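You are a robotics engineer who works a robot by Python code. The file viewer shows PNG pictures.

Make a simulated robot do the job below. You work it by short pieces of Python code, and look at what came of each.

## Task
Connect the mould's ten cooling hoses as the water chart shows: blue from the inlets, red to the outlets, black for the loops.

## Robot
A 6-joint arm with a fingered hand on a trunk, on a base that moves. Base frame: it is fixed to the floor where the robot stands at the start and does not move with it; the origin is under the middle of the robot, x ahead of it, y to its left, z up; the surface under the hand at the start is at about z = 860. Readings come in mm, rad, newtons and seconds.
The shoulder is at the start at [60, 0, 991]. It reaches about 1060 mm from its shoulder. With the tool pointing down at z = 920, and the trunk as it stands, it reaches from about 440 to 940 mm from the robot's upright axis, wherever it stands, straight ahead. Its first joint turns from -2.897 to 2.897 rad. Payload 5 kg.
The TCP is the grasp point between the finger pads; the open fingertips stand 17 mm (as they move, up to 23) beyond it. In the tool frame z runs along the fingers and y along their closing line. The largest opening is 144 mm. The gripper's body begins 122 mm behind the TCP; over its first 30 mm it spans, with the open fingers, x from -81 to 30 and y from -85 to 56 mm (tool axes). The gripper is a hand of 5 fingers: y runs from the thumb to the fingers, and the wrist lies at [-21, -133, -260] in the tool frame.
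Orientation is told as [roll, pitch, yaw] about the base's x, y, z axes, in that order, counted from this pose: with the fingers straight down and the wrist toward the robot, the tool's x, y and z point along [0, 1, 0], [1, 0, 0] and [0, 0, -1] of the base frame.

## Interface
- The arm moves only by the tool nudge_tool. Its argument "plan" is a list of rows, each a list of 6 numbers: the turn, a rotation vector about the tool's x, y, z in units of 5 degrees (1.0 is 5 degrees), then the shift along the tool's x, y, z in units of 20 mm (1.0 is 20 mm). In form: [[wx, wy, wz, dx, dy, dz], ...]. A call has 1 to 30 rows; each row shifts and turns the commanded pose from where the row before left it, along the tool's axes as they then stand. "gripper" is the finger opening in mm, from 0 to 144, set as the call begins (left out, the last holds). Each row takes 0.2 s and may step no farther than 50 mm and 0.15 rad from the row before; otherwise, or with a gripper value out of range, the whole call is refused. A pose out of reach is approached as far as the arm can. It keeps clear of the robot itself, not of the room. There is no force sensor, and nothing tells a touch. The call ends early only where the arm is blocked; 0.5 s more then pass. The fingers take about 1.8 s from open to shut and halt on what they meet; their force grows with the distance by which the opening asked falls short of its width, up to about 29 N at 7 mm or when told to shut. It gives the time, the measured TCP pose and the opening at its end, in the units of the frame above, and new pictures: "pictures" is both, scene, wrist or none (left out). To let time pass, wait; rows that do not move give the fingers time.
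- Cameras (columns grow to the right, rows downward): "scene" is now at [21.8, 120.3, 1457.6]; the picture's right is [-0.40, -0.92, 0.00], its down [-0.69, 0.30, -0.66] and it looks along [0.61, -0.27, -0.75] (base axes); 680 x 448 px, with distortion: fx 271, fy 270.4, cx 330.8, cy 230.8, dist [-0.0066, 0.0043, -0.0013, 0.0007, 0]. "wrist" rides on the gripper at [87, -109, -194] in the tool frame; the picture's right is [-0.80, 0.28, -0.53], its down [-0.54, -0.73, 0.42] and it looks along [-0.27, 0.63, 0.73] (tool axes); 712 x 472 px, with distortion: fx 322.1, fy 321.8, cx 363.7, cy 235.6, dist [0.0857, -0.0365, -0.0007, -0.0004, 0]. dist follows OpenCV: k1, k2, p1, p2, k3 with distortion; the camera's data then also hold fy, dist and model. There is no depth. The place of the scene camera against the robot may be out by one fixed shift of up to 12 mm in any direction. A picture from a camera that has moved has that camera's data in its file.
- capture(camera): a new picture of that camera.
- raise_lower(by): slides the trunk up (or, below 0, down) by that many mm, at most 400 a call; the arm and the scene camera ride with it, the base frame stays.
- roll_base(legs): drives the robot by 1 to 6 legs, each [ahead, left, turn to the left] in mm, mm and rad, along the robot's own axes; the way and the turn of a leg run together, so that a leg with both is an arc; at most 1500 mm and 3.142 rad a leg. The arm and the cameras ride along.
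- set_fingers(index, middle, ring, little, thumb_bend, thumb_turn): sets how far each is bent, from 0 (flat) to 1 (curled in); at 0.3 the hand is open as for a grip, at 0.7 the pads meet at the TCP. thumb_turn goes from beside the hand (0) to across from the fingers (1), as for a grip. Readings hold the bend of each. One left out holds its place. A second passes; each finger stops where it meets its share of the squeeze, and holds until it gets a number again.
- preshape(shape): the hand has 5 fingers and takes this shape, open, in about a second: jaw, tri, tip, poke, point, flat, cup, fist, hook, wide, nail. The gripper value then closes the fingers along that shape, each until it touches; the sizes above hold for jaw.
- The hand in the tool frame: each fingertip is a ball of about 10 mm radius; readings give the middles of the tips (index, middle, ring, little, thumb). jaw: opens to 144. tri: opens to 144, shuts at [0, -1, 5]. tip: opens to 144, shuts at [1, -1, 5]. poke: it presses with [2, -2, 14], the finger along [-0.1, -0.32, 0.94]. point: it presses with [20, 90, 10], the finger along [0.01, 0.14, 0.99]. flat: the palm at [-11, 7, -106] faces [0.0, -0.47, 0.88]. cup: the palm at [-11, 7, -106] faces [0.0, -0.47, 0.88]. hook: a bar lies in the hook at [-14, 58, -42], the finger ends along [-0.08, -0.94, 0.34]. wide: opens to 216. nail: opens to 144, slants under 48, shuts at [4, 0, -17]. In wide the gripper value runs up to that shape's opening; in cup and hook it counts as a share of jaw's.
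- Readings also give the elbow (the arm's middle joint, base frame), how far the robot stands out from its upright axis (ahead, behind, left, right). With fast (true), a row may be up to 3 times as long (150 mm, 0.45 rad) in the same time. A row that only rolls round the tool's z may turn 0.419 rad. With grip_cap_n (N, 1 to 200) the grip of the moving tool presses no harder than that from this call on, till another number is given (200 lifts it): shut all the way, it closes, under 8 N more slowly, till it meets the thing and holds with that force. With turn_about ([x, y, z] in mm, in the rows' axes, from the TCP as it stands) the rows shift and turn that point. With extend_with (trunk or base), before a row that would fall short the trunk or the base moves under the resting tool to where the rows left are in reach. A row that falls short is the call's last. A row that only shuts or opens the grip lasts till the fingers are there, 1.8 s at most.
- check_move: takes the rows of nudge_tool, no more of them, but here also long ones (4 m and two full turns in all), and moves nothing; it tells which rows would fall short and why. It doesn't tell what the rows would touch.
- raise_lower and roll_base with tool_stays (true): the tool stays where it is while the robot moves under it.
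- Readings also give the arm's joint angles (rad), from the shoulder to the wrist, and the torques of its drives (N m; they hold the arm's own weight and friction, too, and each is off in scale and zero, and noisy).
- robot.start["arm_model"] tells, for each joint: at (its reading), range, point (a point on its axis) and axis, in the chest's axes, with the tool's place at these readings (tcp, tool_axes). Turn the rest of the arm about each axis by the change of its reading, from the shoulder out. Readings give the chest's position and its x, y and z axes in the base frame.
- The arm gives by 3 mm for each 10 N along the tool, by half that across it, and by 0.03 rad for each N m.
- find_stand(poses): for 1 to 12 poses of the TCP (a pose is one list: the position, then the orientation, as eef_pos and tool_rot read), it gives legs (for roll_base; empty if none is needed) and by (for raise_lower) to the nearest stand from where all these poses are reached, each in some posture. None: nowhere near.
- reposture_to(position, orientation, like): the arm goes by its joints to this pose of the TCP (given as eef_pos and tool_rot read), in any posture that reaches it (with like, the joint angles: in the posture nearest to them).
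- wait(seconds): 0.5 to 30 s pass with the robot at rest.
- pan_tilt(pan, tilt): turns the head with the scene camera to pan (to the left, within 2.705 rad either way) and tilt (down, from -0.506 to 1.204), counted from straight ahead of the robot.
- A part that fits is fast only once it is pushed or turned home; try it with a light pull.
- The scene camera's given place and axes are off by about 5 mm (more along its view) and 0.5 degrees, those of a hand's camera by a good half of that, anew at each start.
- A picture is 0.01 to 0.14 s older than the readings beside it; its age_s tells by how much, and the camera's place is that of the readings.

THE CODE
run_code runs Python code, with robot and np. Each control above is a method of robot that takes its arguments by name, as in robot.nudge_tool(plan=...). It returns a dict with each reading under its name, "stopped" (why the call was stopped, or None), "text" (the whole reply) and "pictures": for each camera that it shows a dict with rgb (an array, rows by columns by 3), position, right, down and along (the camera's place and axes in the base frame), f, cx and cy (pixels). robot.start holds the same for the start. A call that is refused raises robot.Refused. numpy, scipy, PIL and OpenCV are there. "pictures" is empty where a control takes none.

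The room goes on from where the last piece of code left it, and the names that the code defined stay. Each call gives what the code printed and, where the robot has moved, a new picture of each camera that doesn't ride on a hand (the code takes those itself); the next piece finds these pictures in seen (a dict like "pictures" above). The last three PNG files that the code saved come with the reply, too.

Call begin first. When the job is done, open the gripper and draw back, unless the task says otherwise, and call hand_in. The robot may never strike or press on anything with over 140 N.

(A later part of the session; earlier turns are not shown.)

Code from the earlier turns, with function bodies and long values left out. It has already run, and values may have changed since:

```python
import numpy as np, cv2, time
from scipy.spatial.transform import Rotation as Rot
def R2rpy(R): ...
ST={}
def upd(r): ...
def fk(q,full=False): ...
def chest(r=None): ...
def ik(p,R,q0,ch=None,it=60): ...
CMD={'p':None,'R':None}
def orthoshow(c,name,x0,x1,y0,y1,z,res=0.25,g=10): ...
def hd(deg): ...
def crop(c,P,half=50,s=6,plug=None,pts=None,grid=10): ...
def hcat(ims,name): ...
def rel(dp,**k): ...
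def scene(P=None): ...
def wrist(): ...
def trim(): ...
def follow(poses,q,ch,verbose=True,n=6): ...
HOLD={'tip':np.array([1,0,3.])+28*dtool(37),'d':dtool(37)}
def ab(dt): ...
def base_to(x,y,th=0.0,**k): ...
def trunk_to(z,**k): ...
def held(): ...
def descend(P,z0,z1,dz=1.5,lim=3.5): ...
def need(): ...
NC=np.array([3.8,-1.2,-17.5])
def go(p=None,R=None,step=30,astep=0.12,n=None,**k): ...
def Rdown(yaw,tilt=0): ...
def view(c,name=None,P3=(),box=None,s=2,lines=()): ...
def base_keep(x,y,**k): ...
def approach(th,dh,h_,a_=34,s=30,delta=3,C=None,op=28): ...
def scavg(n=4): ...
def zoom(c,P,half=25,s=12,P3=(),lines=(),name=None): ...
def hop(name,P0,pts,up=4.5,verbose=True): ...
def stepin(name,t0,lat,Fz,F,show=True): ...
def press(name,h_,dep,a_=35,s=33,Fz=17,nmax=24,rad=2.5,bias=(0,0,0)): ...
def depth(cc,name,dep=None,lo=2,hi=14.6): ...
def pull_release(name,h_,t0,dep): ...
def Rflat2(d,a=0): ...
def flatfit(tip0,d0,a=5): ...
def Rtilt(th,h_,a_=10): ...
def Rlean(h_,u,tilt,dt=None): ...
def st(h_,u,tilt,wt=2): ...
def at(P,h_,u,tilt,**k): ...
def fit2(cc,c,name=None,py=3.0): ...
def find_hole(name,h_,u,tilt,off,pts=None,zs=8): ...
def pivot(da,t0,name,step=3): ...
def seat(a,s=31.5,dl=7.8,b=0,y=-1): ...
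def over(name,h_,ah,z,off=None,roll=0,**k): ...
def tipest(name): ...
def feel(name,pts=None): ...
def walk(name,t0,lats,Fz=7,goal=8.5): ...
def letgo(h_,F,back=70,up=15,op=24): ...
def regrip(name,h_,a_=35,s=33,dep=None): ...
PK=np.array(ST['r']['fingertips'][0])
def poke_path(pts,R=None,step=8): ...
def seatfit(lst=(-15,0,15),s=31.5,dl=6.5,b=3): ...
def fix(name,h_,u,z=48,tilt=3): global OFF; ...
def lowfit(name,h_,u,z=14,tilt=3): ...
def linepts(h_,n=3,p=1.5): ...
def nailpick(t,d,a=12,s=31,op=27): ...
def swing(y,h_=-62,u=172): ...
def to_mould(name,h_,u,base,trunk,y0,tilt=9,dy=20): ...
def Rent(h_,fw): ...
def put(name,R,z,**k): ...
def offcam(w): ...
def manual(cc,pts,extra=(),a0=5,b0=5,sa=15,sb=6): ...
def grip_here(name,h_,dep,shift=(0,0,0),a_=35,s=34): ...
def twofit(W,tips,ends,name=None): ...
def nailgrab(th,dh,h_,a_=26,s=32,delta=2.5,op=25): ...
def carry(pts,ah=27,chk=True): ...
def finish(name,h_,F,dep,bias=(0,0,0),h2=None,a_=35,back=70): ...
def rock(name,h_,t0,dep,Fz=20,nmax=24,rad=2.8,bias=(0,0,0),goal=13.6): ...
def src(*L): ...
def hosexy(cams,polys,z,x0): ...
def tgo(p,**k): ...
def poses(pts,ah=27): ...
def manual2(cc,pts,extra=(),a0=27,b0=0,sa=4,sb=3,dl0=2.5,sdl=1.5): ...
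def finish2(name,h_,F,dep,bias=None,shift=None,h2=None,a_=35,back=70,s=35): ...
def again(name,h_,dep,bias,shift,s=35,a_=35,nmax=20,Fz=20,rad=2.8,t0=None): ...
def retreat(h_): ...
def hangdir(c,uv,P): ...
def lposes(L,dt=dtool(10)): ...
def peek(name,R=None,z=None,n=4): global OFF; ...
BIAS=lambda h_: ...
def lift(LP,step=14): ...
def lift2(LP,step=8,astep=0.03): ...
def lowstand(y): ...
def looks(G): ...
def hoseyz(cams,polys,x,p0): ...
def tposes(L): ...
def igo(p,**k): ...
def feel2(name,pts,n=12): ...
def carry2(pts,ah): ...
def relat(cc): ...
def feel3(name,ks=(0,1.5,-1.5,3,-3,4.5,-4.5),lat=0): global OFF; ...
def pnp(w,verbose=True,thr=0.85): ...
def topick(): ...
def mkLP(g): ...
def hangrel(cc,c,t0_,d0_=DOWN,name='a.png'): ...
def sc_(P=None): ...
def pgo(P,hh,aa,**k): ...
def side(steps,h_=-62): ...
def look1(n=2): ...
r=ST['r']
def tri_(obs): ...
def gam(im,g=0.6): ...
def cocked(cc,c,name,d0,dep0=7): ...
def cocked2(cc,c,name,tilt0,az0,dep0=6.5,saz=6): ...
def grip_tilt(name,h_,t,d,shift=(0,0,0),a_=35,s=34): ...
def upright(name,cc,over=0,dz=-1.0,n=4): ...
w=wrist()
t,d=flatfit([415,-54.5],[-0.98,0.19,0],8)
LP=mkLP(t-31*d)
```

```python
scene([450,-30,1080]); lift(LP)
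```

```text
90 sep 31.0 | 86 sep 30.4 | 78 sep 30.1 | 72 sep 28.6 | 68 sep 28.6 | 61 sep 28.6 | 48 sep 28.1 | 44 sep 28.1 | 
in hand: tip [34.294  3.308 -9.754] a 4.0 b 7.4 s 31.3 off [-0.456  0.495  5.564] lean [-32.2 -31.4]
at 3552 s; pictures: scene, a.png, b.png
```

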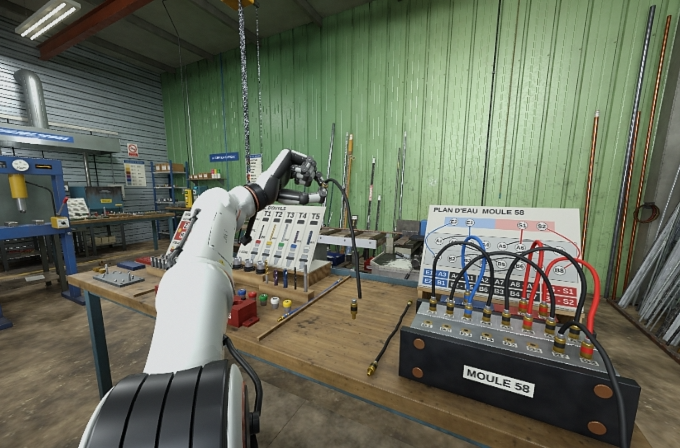

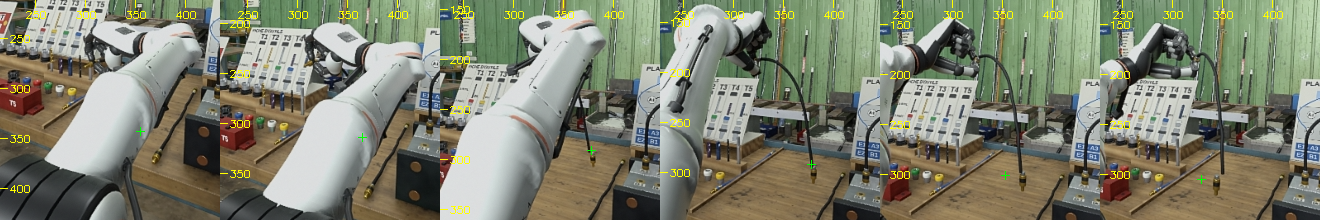

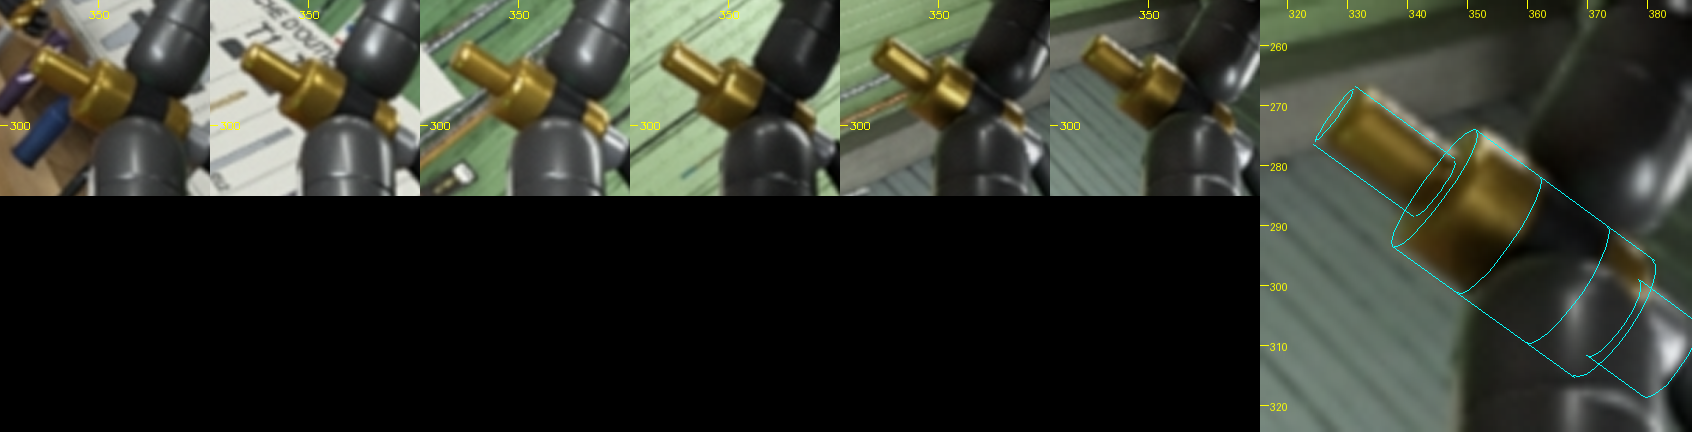

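```python
lift2([([455,20,1270],43,-51,-150)]); print(held())
```

```text
43 -150 sep 27.2 in hand: tip [33.899  4.678 -0.878] a 7.2 b 9.5 s 32.5 off [-1.678  0.514 12.614] lean [-36.9 -26.3]
27.200000000000003
at 3557 s; pictures: scene, a.png, b.png
```

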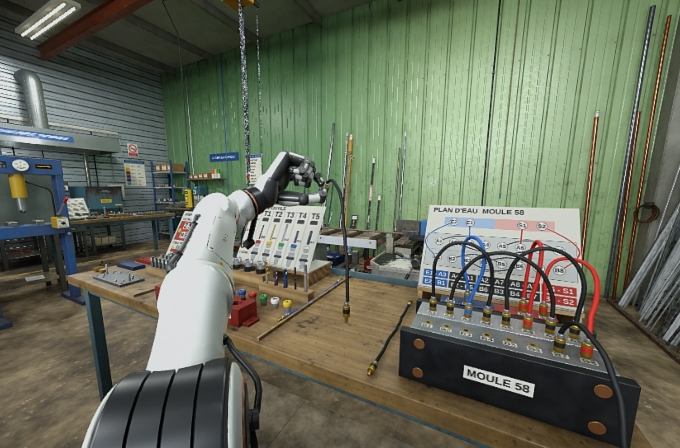

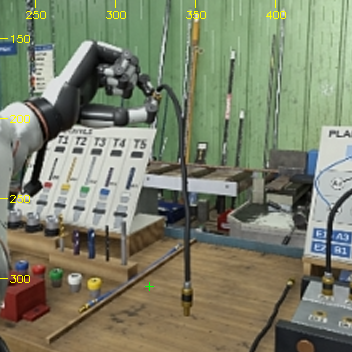

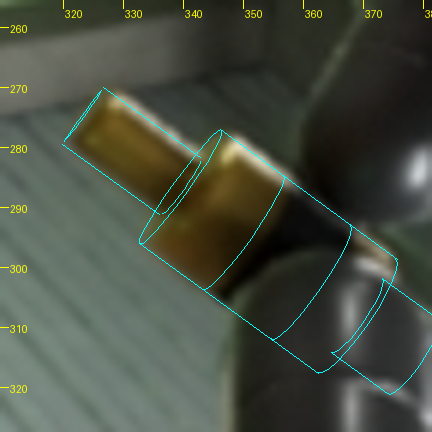

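```python
def side2(steps,dl=11):
    ims=[]; ims2=[]
    for P_,hh,rho,tilt in steps:
        at(P_,hh,hh+rho,tilt,step=10,astep=0.03); print(tilt,rho,'sep %.1f'%held(),end=' ')
        a0=ab(HOLD['d'])[0]; w,im=seatfit(np.arange(a0-12,a0+21,4),s=33,dl=dl,b=7); ims2.append(im.resize((330,330)))
        c=scene(); ims.append(zoom(c,np.array(P_)+[0,-50,-110],110,1.5,[np.array(P_)+165*hd(k)+[0,0,-230] for k in (-120,-150,-180)]))
        if abs(ab(HOLD['d'])[0]-a0)>9: print('pivoting'); break
    hcat(ims,'a.png'); hcat(ims2,'b.png')
side2([([470,25,1235],-60,-100,36),([440,10,1200],-66,-100,27),([400,-10,1175],-72,-100,21)])
```

```text
Traceback (most recent call last):
  File "code394", line 9, in <module>
    side2([([470,25,1235],-60,-100,36),([440,10,1200],-66,-100,27),([400,-10,1175],-72,-100,21)])
    ~~~~~^^^^^^^^^^^^^^^^^^^^^^^^^^^^^^^^^^^^^^^^^^^^^^^^^^^^^^^^^^^^^^^^^^^^^^^^^^^^^^^^^^^^^^^^
  File "code394", line 4, in side2
    at(P_,hh,hh+rho,tilt,step=10,astep=0.03); print(tilt,rho,'sep %.1f'%held(),end=' ')
    ~~^^^^^^^^^^^^^^^^^^^^^^^^^^^^^^^^^^^^^^
  File "code171", line 4, in at
    R=Rlean(h_,u,tilt); go(np.array(P,float)-R@HOLD['tip'],R,**{'step':12,'astep':0.04,**k}); need()
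                                                                                              ~~~~^^
  File "code77", line 2, in need
    if held()<24: raise Short('lost grip')
                  ^^^^^^^^^^^^^^^^^^^^^^^^
Short: lost grip
at 3563 s; pictures: scene
```

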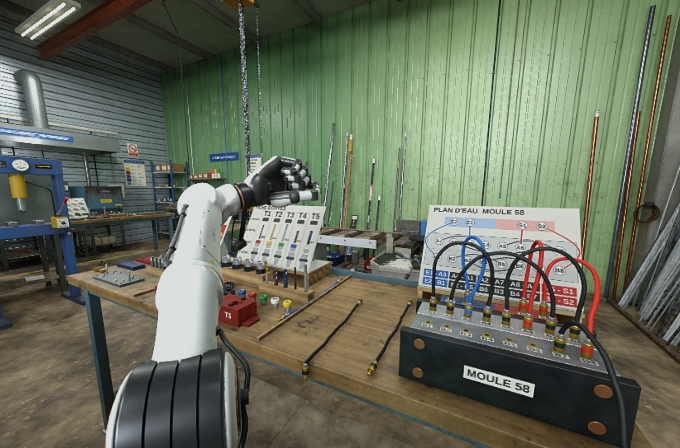

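```python
go(gripper=30)
go([400,-20,1130],Rdown(10,15),step=20,astep=0.08); go([340,-20,1060],Rdown(10,15),step=20); w=wrist(); orthoshow(w,'a.png',260,800,-220,200,869,0.6,20)
c=scene([450,-50,900]); zoom(c,[450,-40,870],110,4,[]).save('b.png')
```

```text
at 3575 s; pictures: scene, a.png, b.png
```

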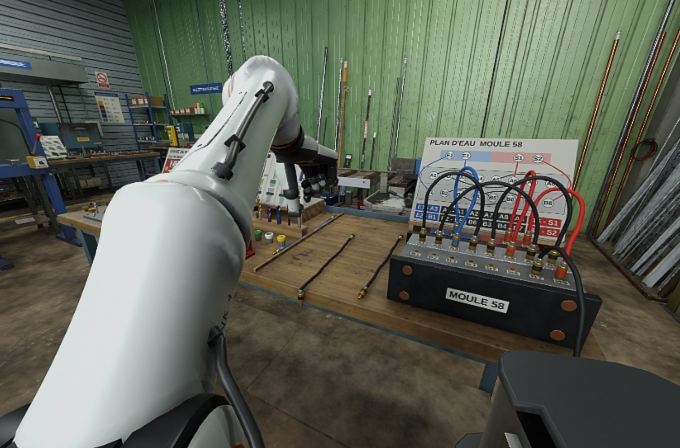

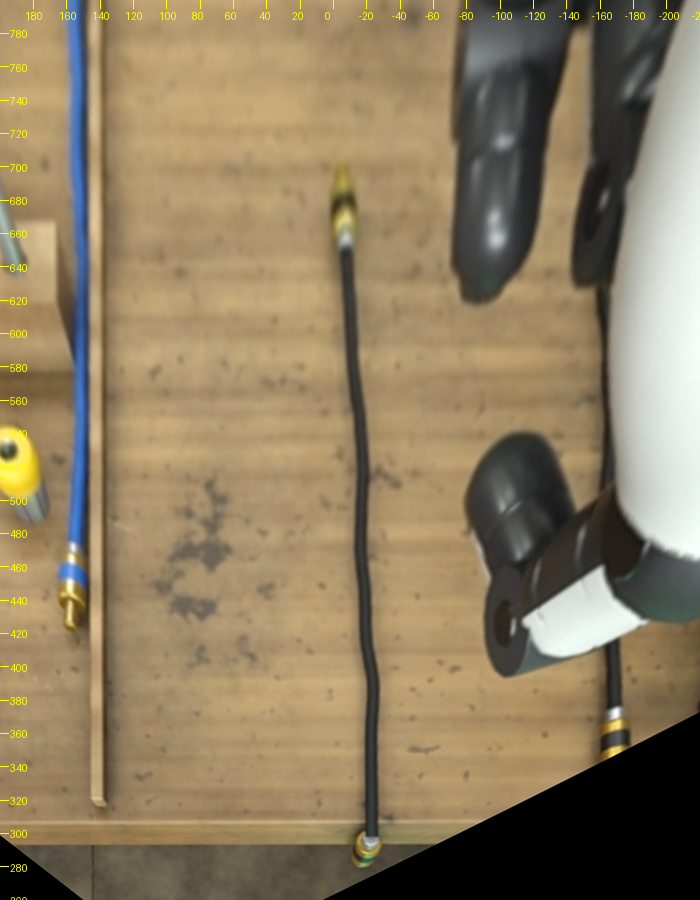

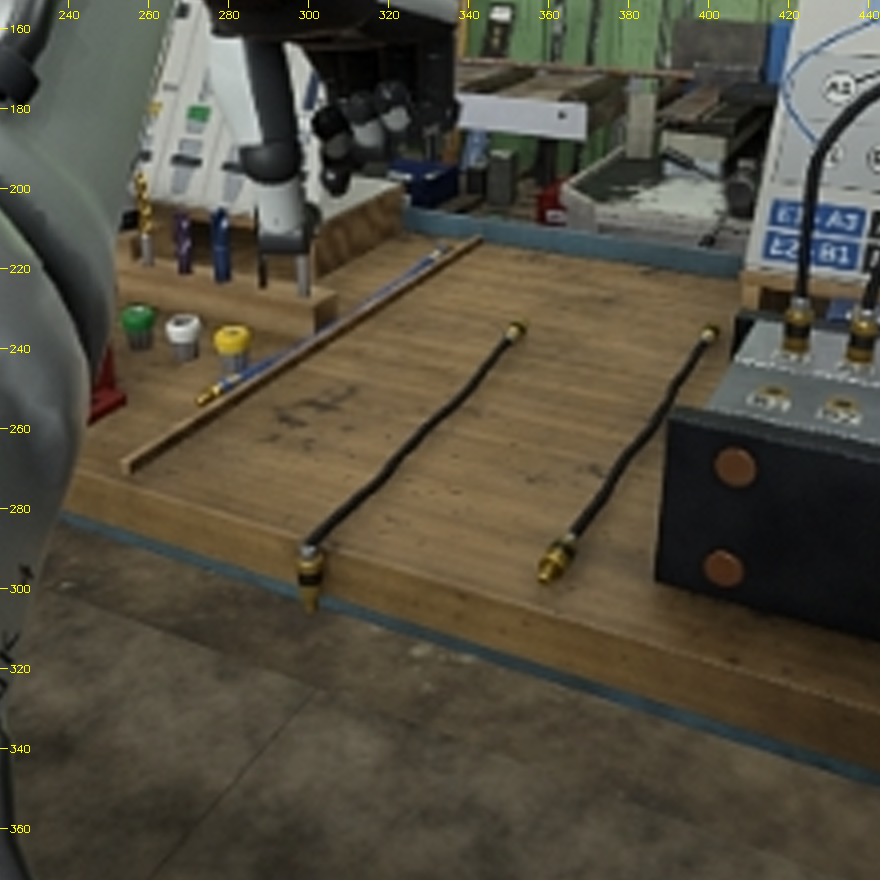

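```python
upd(robot.preshape(shape='poke')); print(PK); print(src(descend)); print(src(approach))
RP=Rdown(80,0)
go(np.array([385,-23.5,925])-RP@PK,RP,step=20,astep=0.08); trim()
w=wrist(); orthoshow(w,'a.png',270,420,-80,40,867,0.2,10)
```

```text
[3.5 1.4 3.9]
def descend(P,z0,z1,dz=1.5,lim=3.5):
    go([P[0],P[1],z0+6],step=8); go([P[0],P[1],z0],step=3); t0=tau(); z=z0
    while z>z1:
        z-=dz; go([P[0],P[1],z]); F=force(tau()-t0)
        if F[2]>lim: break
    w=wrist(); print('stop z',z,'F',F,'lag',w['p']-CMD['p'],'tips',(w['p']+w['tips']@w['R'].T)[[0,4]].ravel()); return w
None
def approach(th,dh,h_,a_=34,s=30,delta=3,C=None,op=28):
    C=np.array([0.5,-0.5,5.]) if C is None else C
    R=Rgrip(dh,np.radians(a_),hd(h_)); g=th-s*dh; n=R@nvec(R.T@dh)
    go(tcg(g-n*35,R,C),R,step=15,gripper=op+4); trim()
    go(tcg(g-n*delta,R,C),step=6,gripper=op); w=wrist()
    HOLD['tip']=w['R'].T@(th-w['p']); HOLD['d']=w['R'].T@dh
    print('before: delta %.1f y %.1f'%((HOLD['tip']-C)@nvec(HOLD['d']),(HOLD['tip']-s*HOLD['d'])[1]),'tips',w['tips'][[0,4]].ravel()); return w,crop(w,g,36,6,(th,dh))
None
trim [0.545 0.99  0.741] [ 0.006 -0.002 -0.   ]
at 3581 s; pictures: scene, a.png
```

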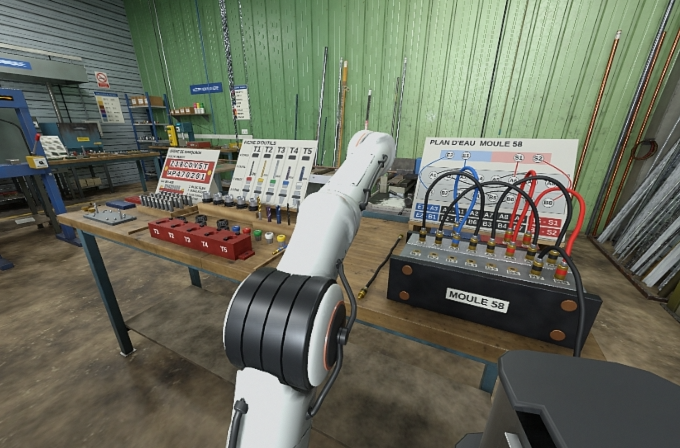

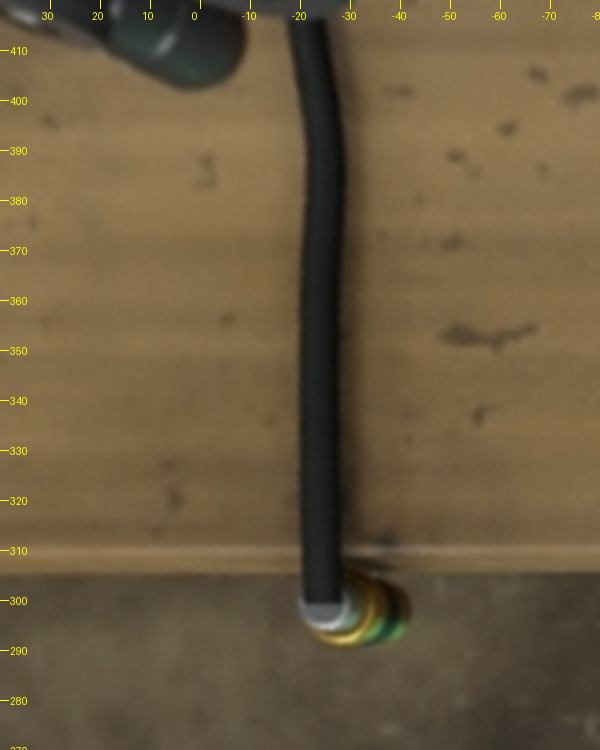

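```python
Pd=np.array([370,-24.3,879])-RP@PK
w=descend(Pd,Pd[2]+4,Pd[2]-5,dz=1.0,lim=3.0)
rel([-18,0,0],step=3); rel([0,0,20],step=6); rel([15,0,26],step=10)
w=wrist(); orthoshow(w,'a.png',250,420,-80,40,867,0.22,10)
```

```text
stop z 881.9 F [ 1.239 -0.73   4.386] lag [-0.101 -1.171  0.584] tips [370.931 -26.484 878.586 363.551 -30.526 940.93 ]
at 3590 s; pictures: scene, a.png
```

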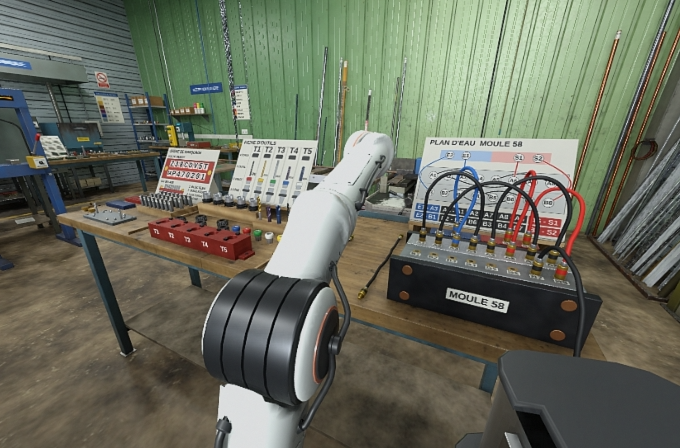

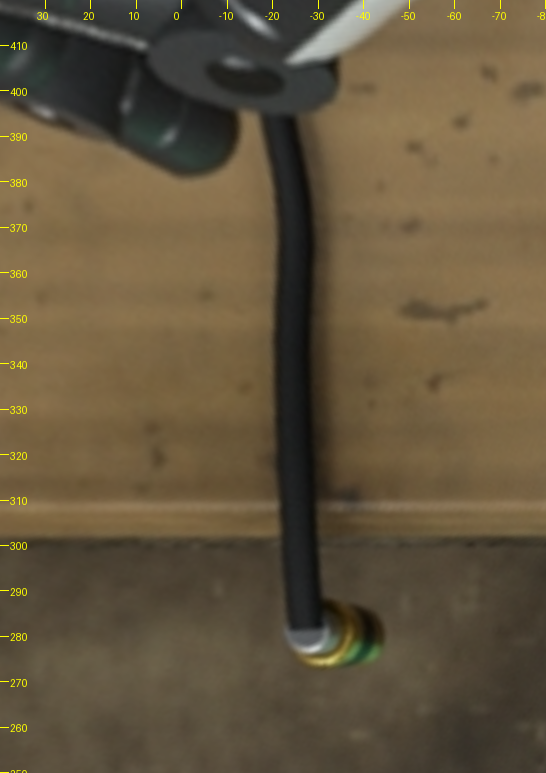

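```python
rel([0,0,120],step=20)
lowstand(-27)
W=looks([281,-27,835])
```

```text
Traceback (most recent call last):
  File "code398", line 1, in <module>
    rel([0,0,120],step=20)
    ~~~^^^^^^^^^^^^^^^^^^^
  File "code16", line 17, in rel
    return go(CMD['p']+np.array(dp,float),**k)
  File "code104", line 10, in go
    if not t.startswith('every row'): raise Short(t)
                                      ^^^^^^^^^^^^^^
Short: would fall short: row 6 (row 6: the arm is stretched; short by 9.0 mm and 0.0 rad; the last pose is in reach with the trunk moved by 100.0 mm; with extend_with the robot looks for a place from which the rows are in reach)
fingertips at the last pose, as now bent (base frame): [[367.0, -24.0, 1043.0], [381.0, -32.0, 1115.0], [402.0, -41.0, 1127.0], [420.0, -46.0, 1136.0], [360.0, -29.0, 1106.0]]
at 3590 s; pictures: scene
```

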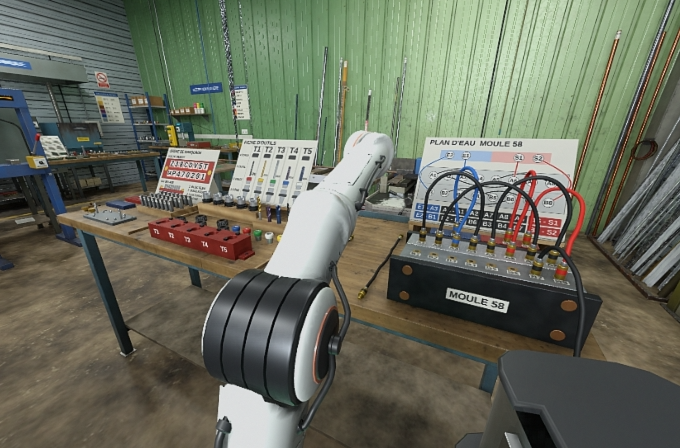

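```python
rel([0,0,70],step=20); go([400,-27,1040],Rdown(10,15),step=20,astep=0.08)
lowstand(-27)
W=looks([281,-27,835])
```

```text
tool will be at y -8.099999999999977
[260.2 -10.5 979.8] [-296.3, -274.0, 1.831]
at 3612 s; pictures: scene, a.png
```

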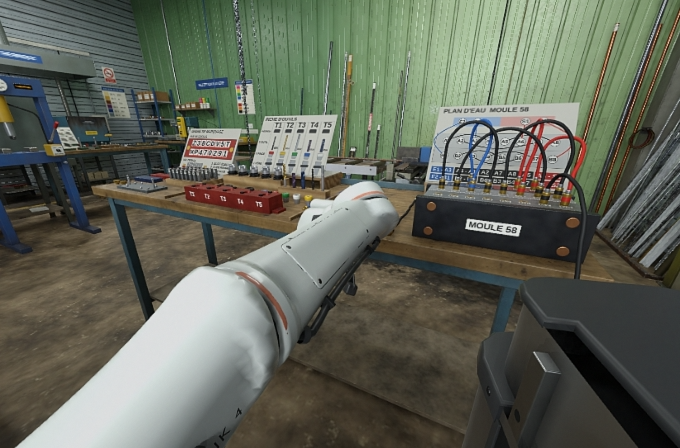

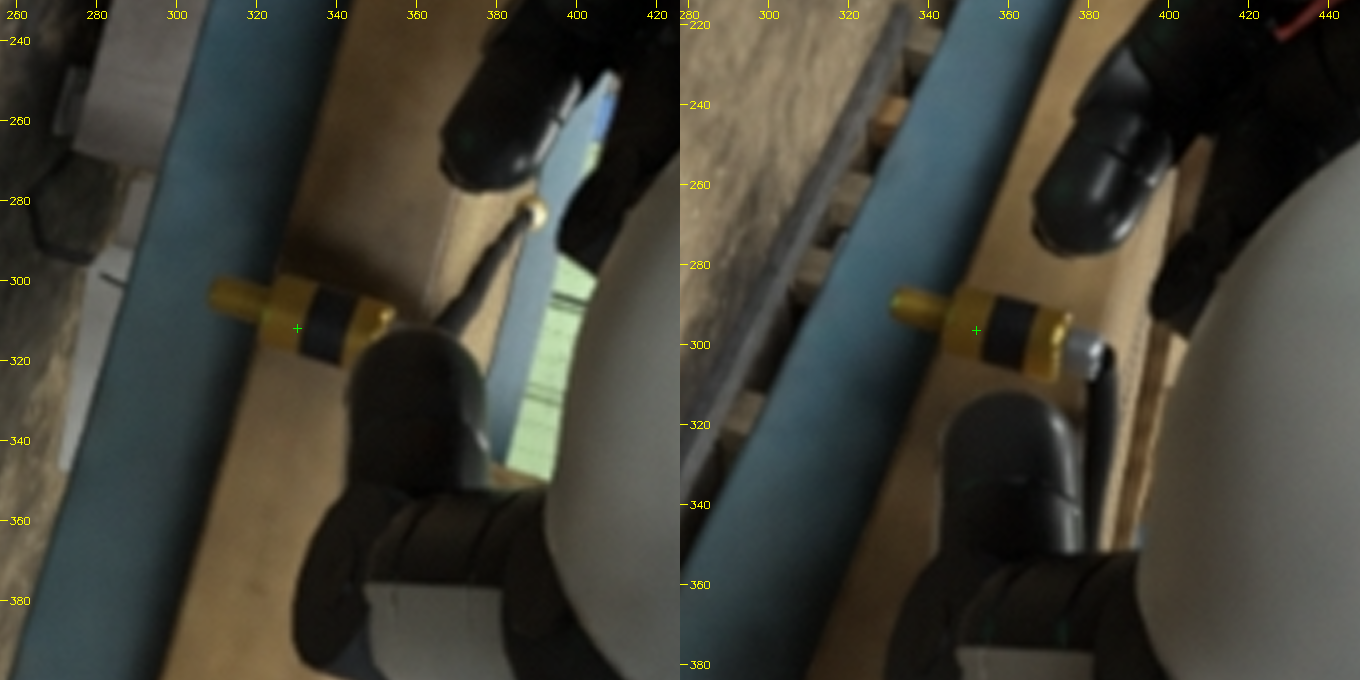

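```python
t,d=twofit(W,[(308.5,303.3),(331.2,289)],[(352,313.5),(373.5,301.5)],'a.png'); print(t,d)
```

```text
fit tip [282.632 -24.789 814.502] d [ 0.007 -0.005 -1.   ] rms 0.60 sd [0.307 0.144 0.113 0.008 0.013]
len 39.7 pinch [282.4 -24.6 845.5]
[282.632 -24.789 814.502] [ 0.007 -0.005 -1.   ]
at 3612 s; pictures: a.png
```

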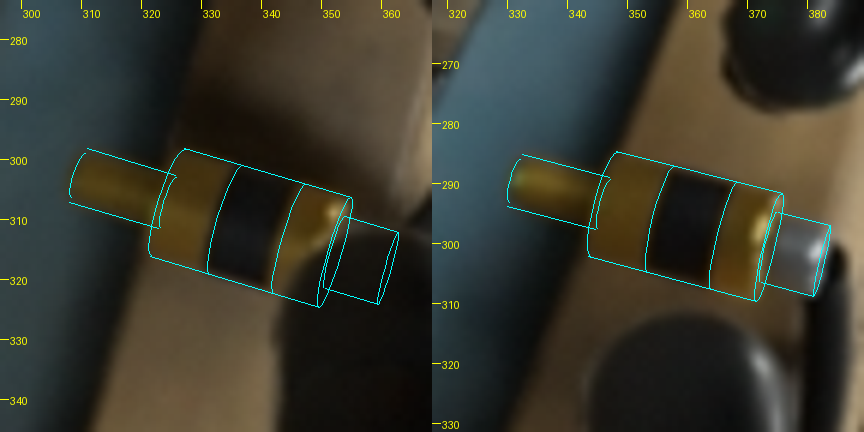

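```python
w,i0=approach(t,d,1,a_=30,s=31,delta=0.5,C=NC,op=25)
go(gripper=0,grip_cap_n=200); upd(robot.wait(seconds=0.5)); print(held(),np.array(ST['r']['fingertips'])[[0,4]])
w=wrist(); tt=w['p']+w['R']@HOLD['tip']; dd=w['R']@HOLD['d']
hcat([i0,crop(w,tt-25*dd,45,5,(tt,dd))],'a.png'); view(w,s=1.3).save('b.png')
```

```text
trim [ 0.706 -0.056 -1.009] [-0.003  0.007 -0.001]
before: delta 0.1 y -1.0 tips [  3.2  22.8 -15.6   2.8 -23.3 -17.3]
30.4 [[  4.6  14.  -15.4]
 [  2.2 -16.4 -18.4]]
at 3618 s; pictures: scene, a.png, b.png
```

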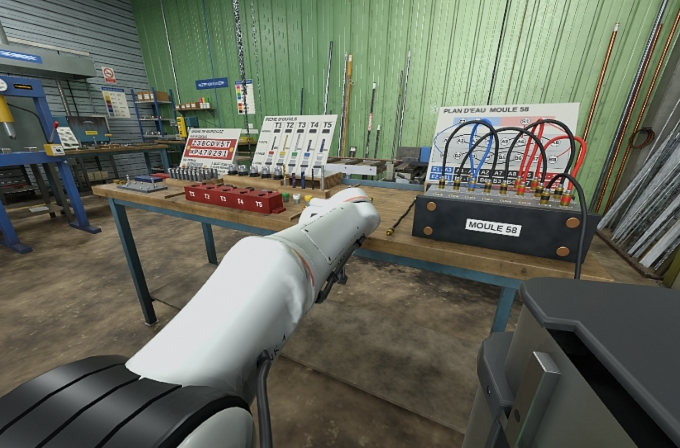

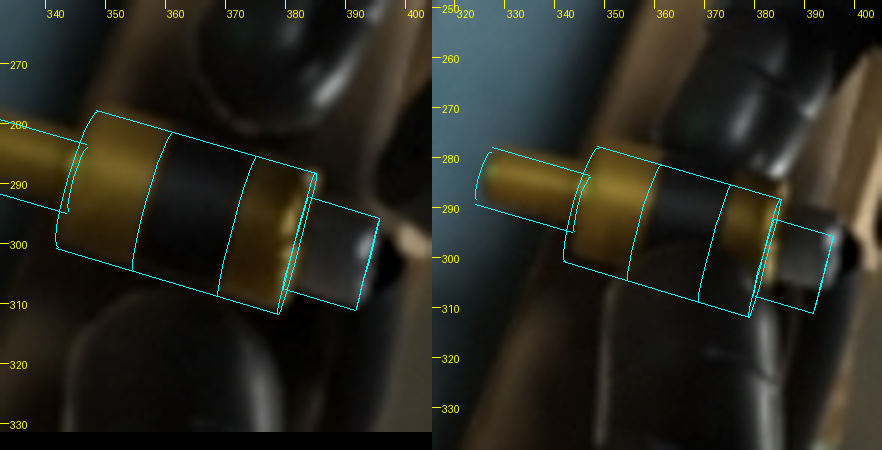

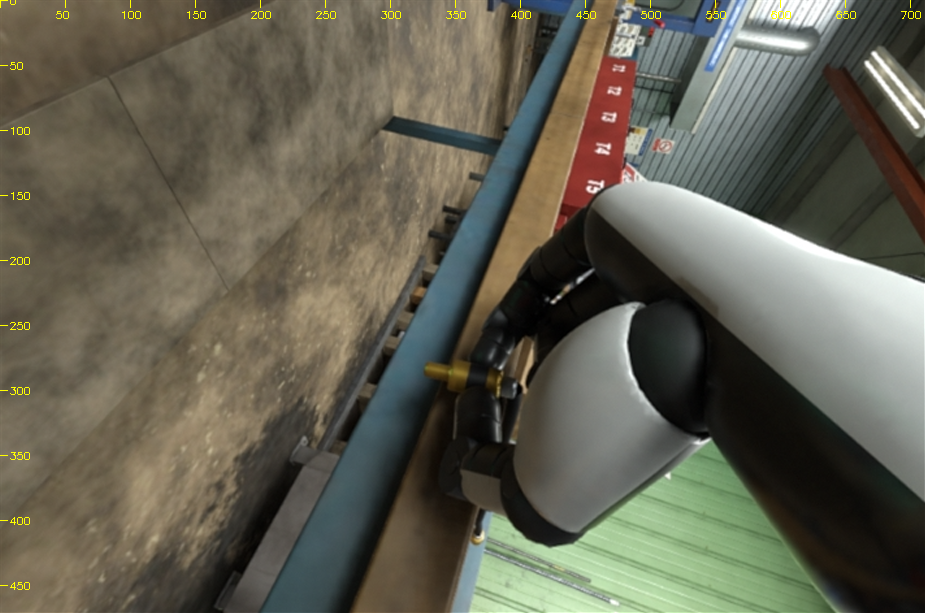

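```python
i1=fit2(w,None)
F0=w['p']+w['R']@(HOLD['tip']-49*HOLD['d']); print(F0)
def atf(F_,h_,u,tilt,**k):
    R=Rlean(h_,u,tilt); go(np.array(F_,float)-R@(HOLD['tip']-49*HOLD['d']),R,**{'step':8,'astep':0.04,**k}); need()
atf(F0+[-2,0,35],1,1,15)
w=wrist(); print(held()); c=scene([400,-25,890])
hcat([view(w,box=(300,230,460,440),s=3),zoom(c,[380,-25,890],70,4.5,[])],'a.png')
```

```text
in hand: tip [30.226 -1.613 -5.143] a 31.6 b 0.3 s 29.0 off [ 1.742 -0.589 -2.826] lean [-2.1 -0.1]
[278.76  -26.079 865.419]
30.5
at 3622 s; pictures: scene, a.png
```

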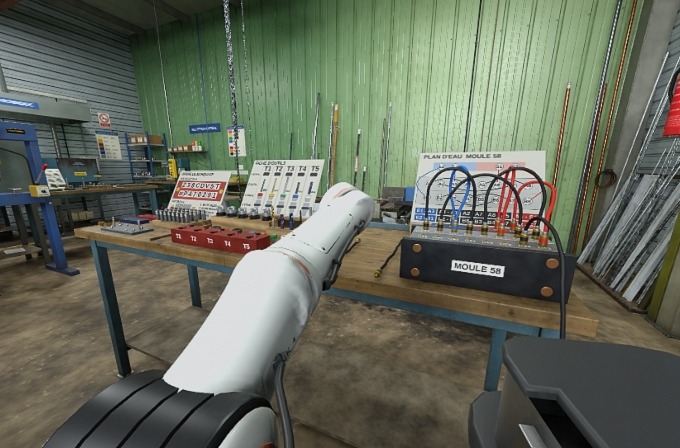

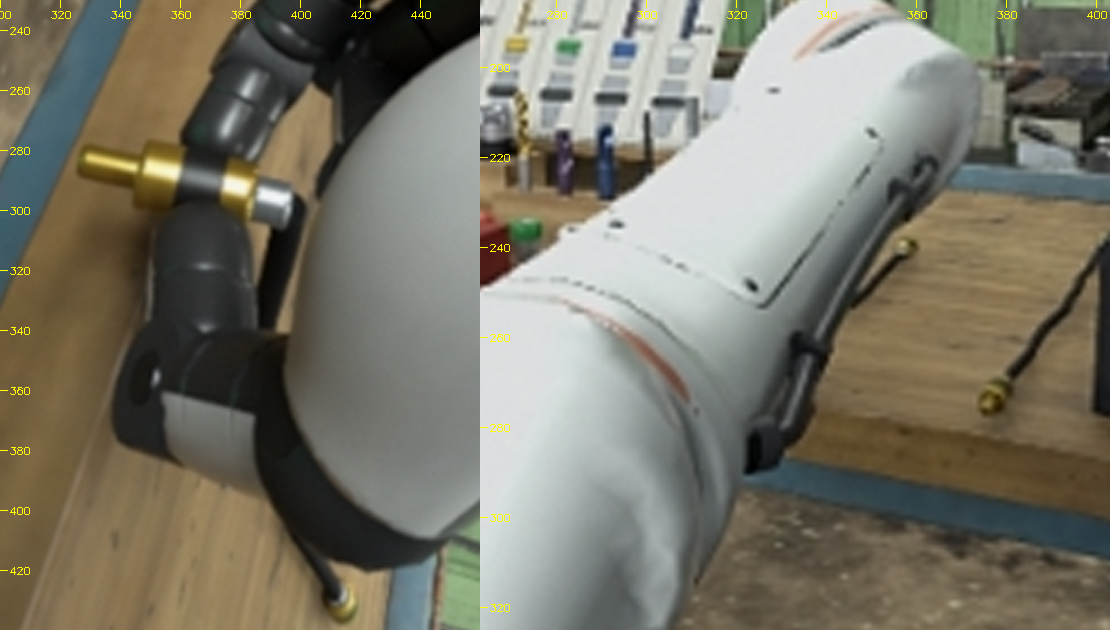

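```python
ims=[]
for k,(dz,tl) in enumerate([(45,35),(50,55)]):
    atf(F0+[5*k,0,dz],1,1,tl)
    w=wrist(); print(held()); ims.append(view(w,box=(310,240,450,470),s=2.6))
hcat(ims,'a.png'); print(ST['r']['joint angles'])
```

```text
29.5
Traceback (most recent call last):
  File "code403", line 3, in <module>
    atf(F0+[5*k,0,dz],1,1,tl)
    ~~~^^^^^^^^^^^^^^^^^^^^^^
  File "code402", line 4, in atf
    R=Rlean(h_,u,tilt); go(np.array(F_,float)-R@(HOLD['tip']-49*HOLD['d']),R,**{'step':8,'astep':0.04,**k}); need()
                        ~~^^^^^^^^^^^^^^^^^^^^^^^^^^^^^^^^^^^^^^^^^^^^^^^^^^^^^^^^^^^^^^^^^^^^^^^^^^^^^^^^^
  File "code104", line 15, in go
    CMD['p']=None; raise Short('off %s %s\n%s'%(e,er,r['text']))
                   ^^^^^^^^^^^^^^^^^^^^^^^^^^^^^^^^^^^^^^^^^^^^^
Short: off [-1.958  0.62  -4.274] [ 0.008 -0.075 -0.007]
time_s: 3626.3
eef_pos: [272.1, -23.8, 879.7]
tool_rot: [-0.135, -0.006, 1.589]
grip_width: 10.4
shape: nail
bend: [0.74, 1.0, 1.0, 1.0, 0.52, 1.0]
fingertips: [[4.3, 13.7, -15.9], [-11.7, -3.0, -83.3], [-36.2, -5.8, -93.2], [-51.9, -7.9, -100.5], [3.9, -15.8, -18.7]]
joint angles: [1.73, 0.757, 0.0, 0.162, -0.295, 2.498, -2.166]
joint torques: [-0.58, -32.96, 1.91, -14.66, 1.57, 0.77, 0.22]
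elbow: [-44.5, -192.1, 860.0]
joints allow a turn about the tool's z of: [0.0, 0.0]
trunk travel left (down, up): [-40.0, 550.0]
robot x, y, heading: [-296.3, -274.0, 1.831]
stands out: [319.0, 319.0, 319.0, 692.0]
chest position: [-295.1, -276.5, 630.6]
chest axes: [[-0.2607, 0.9654, 0.0006], [-0.9654, -0.2607, 0.0015], [0.0016, -0.0002, 1.0]]
head pan, tilt: [-1.41, 0.232]
at 3626 s; pictures: scene
```

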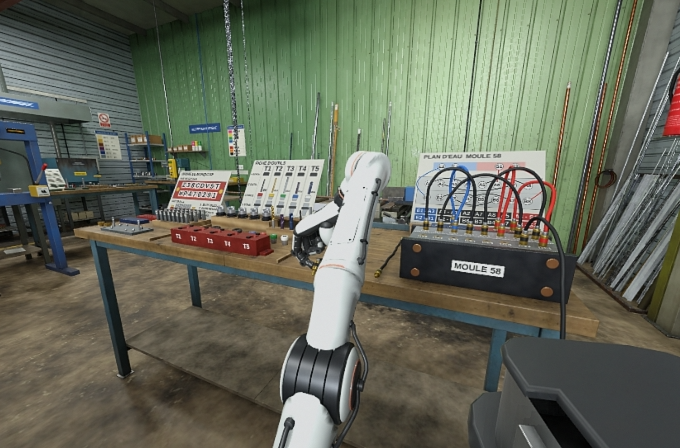

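```python
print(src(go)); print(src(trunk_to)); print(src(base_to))
w=wrist(); ims.append(view(w,box=(310,240,450,470),s=2.6)); hcat(ims,'a.png')
```

```text
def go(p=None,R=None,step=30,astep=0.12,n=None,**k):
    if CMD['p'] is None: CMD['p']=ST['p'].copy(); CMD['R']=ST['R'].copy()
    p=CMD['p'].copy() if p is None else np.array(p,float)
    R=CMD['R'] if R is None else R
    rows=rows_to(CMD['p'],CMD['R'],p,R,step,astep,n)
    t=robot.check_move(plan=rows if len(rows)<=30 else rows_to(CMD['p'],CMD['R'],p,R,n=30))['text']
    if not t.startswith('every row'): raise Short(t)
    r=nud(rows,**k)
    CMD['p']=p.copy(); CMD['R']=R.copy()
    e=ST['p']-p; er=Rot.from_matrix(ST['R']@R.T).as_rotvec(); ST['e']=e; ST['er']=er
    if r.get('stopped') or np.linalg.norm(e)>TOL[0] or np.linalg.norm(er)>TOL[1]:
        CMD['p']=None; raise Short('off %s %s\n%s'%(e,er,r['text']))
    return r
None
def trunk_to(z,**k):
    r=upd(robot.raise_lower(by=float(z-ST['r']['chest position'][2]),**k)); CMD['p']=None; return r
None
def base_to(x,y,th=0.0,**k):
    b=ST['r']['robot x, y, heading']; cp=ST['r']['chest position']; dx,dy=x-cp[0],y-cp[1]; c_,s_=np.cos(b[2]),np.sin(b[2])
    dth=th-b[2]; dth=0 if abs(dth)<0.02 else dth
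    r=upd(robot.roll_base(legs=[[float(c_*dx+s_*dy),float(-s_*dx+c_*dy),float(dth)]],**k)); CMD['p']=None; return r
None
at 3626 s; pictures: a.png
```

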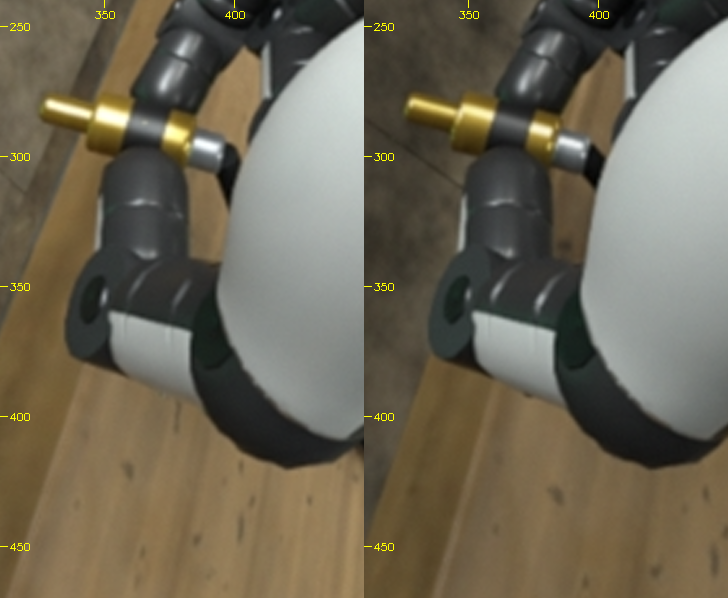

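```python
trunk_to(738,tool_stays=True); need(); print(ST['p'],ST['r']['joint angles'])
w=wrist(); i1=fit2(w,None); F1=w['p']+w['R']@(HOLD['tip']-49*HOLD['d'])
atf([300,-25,925],1,1,55); 
base_keep(-200,-290,tool_stays=True); need(); print(ST['p'],ST['r']['joint angles'],ST['r']['robot x, y, heading'])
w=wrist(); c=scene([400,-25,900]); hcat([i1,view(w,box=(310,240,450,470),s=2),zoom(c,[380,-25,900],90,2.5,[])],'a.png')
```

```text
[272.3 -23.7 879.5] [1.73, 0.822, 0.0, 0.049, -0.347, 2.58, -2.197]
in hand: tip [31.462 -1.826 -4.863] a 30.3 b -2.7 s 30.3 off [ 1.554  0.813 -2.588] lean [45.   3.4]
Traceback (most recent call last):
  File "code405", line 3, in <module>
    atf([300,-25,925],1,1,55);
    ~~~^^^^^^^^^^^^^^^^^^^^^^
  File "code402", line 4, in atf
    R=Rlean(h_,u,tilt); go(np.array(F_,float)-R@(HOLD['tip']-49*HOLD['d']),R,**{'step':8,'astep':0.04,**k}); need()
                        ~~^^^^^^^^^^^^^^^^^^^^^^^^^^^^^^^^^^^^^^^^^^^^^^^^^^^^^^^^^^^^^^^^^^^^^^^^^^^^^^^^^
  File "code104", line 10, in go
    if not t.startswith('every row'): raise Short(t)
                                      ^^^^^^^^^^^^^^
Short: would fall short: row 1, 2, 3, 4 (row 1: the arm is stretched; short by 4.0 mm and 0.017 rad; the last pose is in reach with the trunk moved by 150.0 mm; with extend_with the robot looks for a place from which the rows are in reach)
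fingertips at the last pose, as now bent (base frame): [[285.0, -10.0, 911.0], [297.0, -28.0, 979.0], [320.0, -32.0, 991.0], [335.0, -34.0, 999.0], [287.0, -40.0, 914.0]]
at 3627 s; pictures: scene
```

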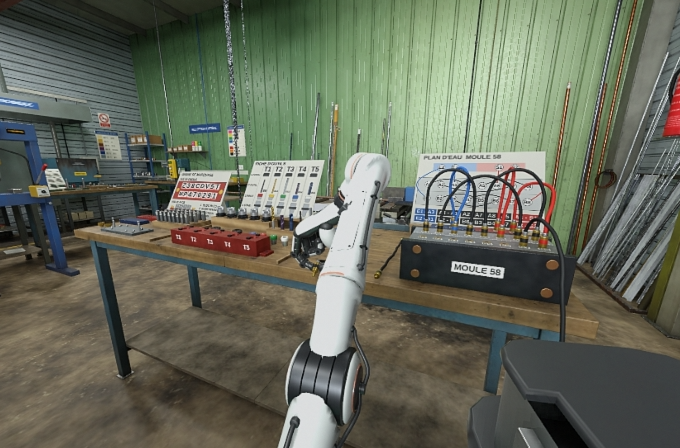

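```python
print(ST['r']['chest position'], ST['r']['text'][:300])
atf([280,-25,905],1,1,32); print(ST['r']['joint angles'])
r=trunk_to(738,tool_stays=True); print(r['stopped']); need(); print(ST['p'],ST['r']['joint angles'],ST['r']['chest position'])
```

```text
[-295.0, -276.6, 633.6] time_s: 3627.1
eef_pos: [272.3, -23.7, 879.5]
tool_rot: [-0.136, -0.007, 1.59]
grip_width: 9.6
shape: nail
bend: [0.74, 1.0, 1.0, 1.0, 0.52, 1.0]
fingertips: [[5.8, 14.2, -16.1], [-11.7, -3.0, -83.3], [-36.2, -5.8, -93.2], [-51.9, -7.9, -100.5], [2.4, -15.8, -18.6]]
joint angles: [1.73, 0.822, 0.0, 
Traceback (most recent call last):
  File "code406", line 2, in <module>
    atf([280,-25,905],1,1,32); print(ST['r']['joint angles'])
    ~~~^^^^^^^^^^^^^^^^^^^^^^
  File "code402", line 4, in atf
    R=Rlean(h_,u,tilt); go(np.array(F_,float)-R@(HOLD['tip']-49*HOLD['d']),R,**{'step':8,'astep':0.04,**k}); need()
                        ~~^^^^^^^^^^^^^^^^^^^^^^^^^^^^^^^^^^^^^^^^^^^^^^^^^^^^^^^^^^^^^^^^^^^^^^^^^^^^^^^^^
  File "code104", line 15, in go
    CMD['p']=None; raise Short('off %s %s\n%s'%(e,er,r['text']))
                   ^^^^^^^^^^^^^^^^^^^^^^^^^^^^^^^^^^^^^^^^^^^^^
Short: off [-0.579  2.136 12.164] [-0.03   0.288  0.056]
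time_s: 3629.4
eef_pos: [283.6, -22.7, 886.0]
tool_rot: [-0.197, 0.006, 1.593]
grip_width: 9.6
shape: nail
bend: [0.74, 1.0, 1.0, 1.0, 0.52, 1.0]
fingertips: [[5.8, 14.2, -16.1], [-11.7, -3.0, -83.3], [-36.2, -5.8, -93.2], [-51.9, -7.9, -100.5], [2.4, -15.8, -18.6]]
joint angles: [1.723, 0.824, 0.0, 0.031, -0.326, 2.519, -2.185]
joint torques: [0.37, -32.38, 1.85, -13.95, 1.39, 0.47, 0.25]
elbow: [-25.9, -187.6, 849.5]
joints allow a turn about the tool's z of: [0.0, 0.0]
trunk travel left (down, up): [-44.0, 546.0]
robot x, y, heading: [-296.3, -274.0, 1.831]
stands out: [319.0, 319.0, 319.0, 695.0]
chest position: [-294.3, -275.7, 636.4]
chest axes: [[-0.2608, 0.9654, 0.0006], [-0.9654, -0.2608, 0.0015], [0.0016, -0.0002, 1.0]]
head pan, tilt: [-1.41, 0.232]
at 3629 s; pictures: scene
```

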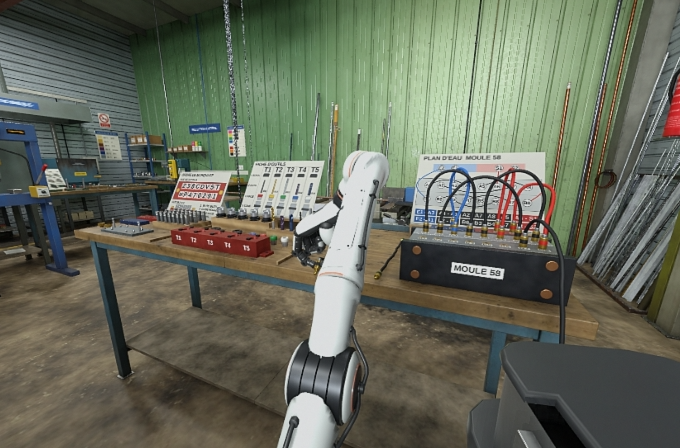

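```python
trunk_to(738); need(); print(ST['p'],ST['r']['joint angles'],held())
q=np.array(ST['r']['joint angles']); ch=chest()
w=wrist(); Rn=Rlean(1,1,42); pn=np.array([285,-25,1000])-Rn@(HOLD['tip']-49*HOLD['d']); print(pn, ST['p'])
q0=q.copy(); q0[3]=0.9; q0[1]-=0.4; q0[5]-=0.4
qn,e=ik(pn,Rn,q0,ch,it=100); print(qn.round(3),e)
for s_ in np.linspace(0,1,6):
    p_,R_=fk(q+(qn-q)*s_); print((ch[1]@p_+ch[0]).round(0), np.degrees(Rot.from_matrix((ch[1]@R_)@ST['R'].T).as_rotvec()).round(0))
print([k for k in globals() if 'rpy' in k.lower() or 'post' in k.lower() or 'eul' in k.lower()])
```

```text
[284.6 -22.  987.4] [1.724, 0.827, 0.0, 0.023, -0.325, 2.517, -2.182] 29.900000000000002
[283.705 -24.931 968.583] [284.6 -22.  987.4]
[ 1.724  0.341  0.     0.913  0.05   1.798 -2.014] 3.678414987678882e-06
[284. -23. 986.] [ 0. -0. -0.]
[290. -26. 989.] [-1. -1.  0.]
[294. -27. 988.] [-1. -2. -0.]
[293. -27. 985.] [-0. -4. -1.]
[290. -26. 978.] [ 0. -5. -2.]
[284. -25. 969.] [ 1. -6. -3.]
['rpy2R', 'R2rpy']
at 3631 s; pictures: scene
```

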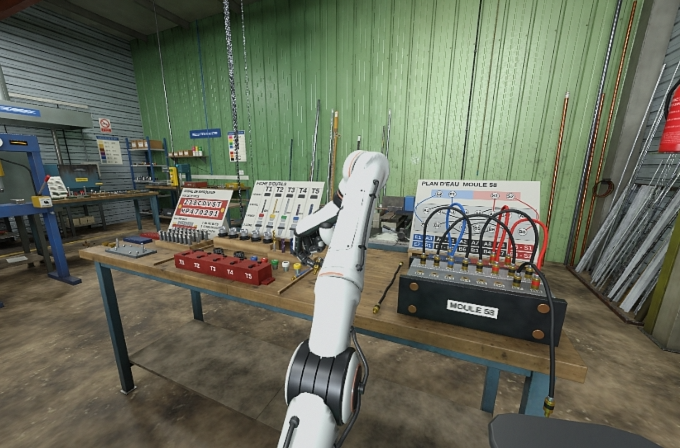

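```python
print(R2rpy(ST['R']), ST['r']['tool_rot'])
r=upd(robot.reposture_to(position=[float(v) for v in pn],orientation=[float(v) for v in R2rpy(Rn)],like=[float(v) for v in qn])); CMD['p']=None
print(r['stopped'],ST['p'],ST['r']['joint angles'],held())
base_keep(-160,-290); print(ST['p'],held())
w=wrist(); i1=fit2(w,None); c=scene([450,-25,960]); hcat([i1,view(w,box=(310,240,450,470),s=2),zoom(c,[450,-25,950],100,2.5,[])],'a.png')
```

```text
[-0.199  0.004  1.592] [-0.199, 0.004, 1.592]
None [282.7 -24.7 968. ] [1.724, 0.34, 0.0, 0.915, 0.049, 1.798, -2.012] 29.900000000000002
[418.4 -40.4 969.1] 29.900000000000002
in hand: tip [31.85  -1.262 -4.576] a 30.7 b -1.0 s 30.7 off [ 1.64   0.474 -2.747] lean [38. -1.]
at 3637 s; pictures: scene, a.png
```

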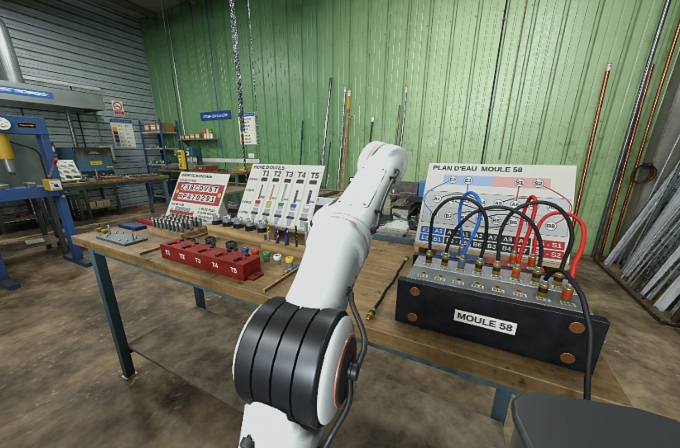

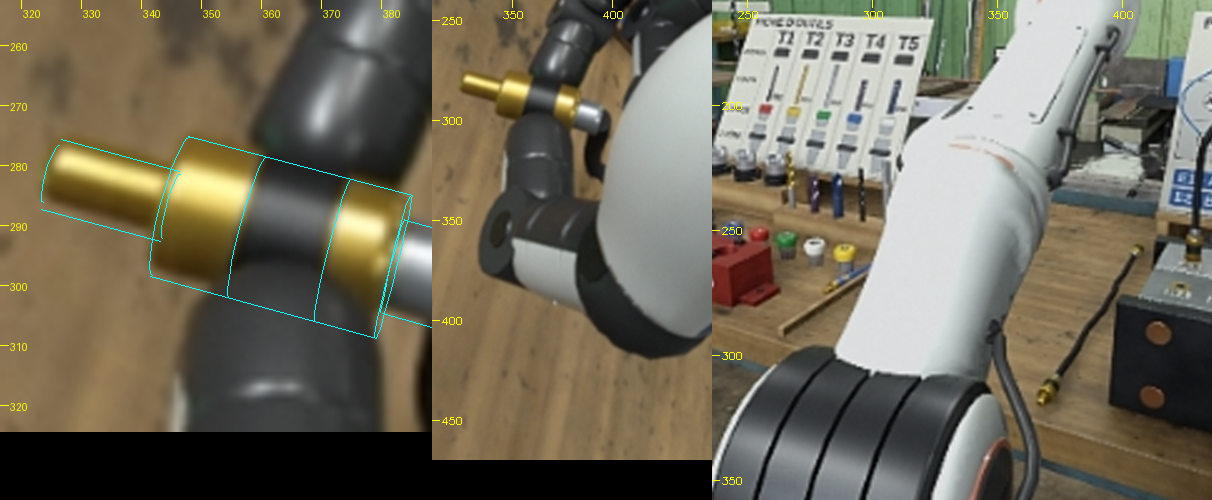

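```python
def fpose(F_,h_,u,tilt):
    R=Rlean(h_,u,tilt); return np.array(F_,float)-R@(HOLD['tip']-49*HOLD['d']),R
L=[fpose([400,-35,930],1,1,55),fpose([375,-30,892],1,1,75),fpose([370,-30,885],1,1,86)]
o=follow(L,np.array(ST['r']['joint angles']),chest())
```

```text
[392. -35. 900.] [ 1.72  0.41  0.97  0.    1.94 -2.04] sv 0.33 lim 0.89 err 0.000 elbow [   0. -213. 1046.] wr [ 393. -168. 1161.]
[357. -30. 866.] [ 1.72  0.58  0.83 -0.16  2.32 -2.07] sv 0.26 lim 0.54 err 0.000 elbow [  51. -208. 1010.] wr [ 448. -162. 1112.]
[348. -30. 863.] [ 1.72  0.74  0.64 -0.36  2.68 -2.18] sv 0.14 lim 0.18 err 0.000 elbow [  90. -204.  972.] wr [ 483. -161. 1087.]
at 3637 s; pictures: none, as the robot has not moved
```

```python
ims=[]
for F_,tl in [([395,-35,935],55),([365,-30,895],70),([355,-30,885],81)]:
    atf(F_,1,1,tl,step=10); w=wrist(); print(held(),ST['r']['joint angles']); ims.append(view(w,box=(310,240,450,380),s=3))
hcat(ims,'a.png')
```

```text
29.900000000000002 [1.723, 0.398, 0.0, 0.977, 0.003, 1.948, -2.044]
29.900000000000002 [1.714, 0.471, 0.0, 0.984, -0.077, 2.152, -2.037]
29.900000000000002 [1.719, 0.569, 0.0, 0.897, -0.187, 2.388, -2.073]
at 3643 s; pictures: scene, a.png
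```

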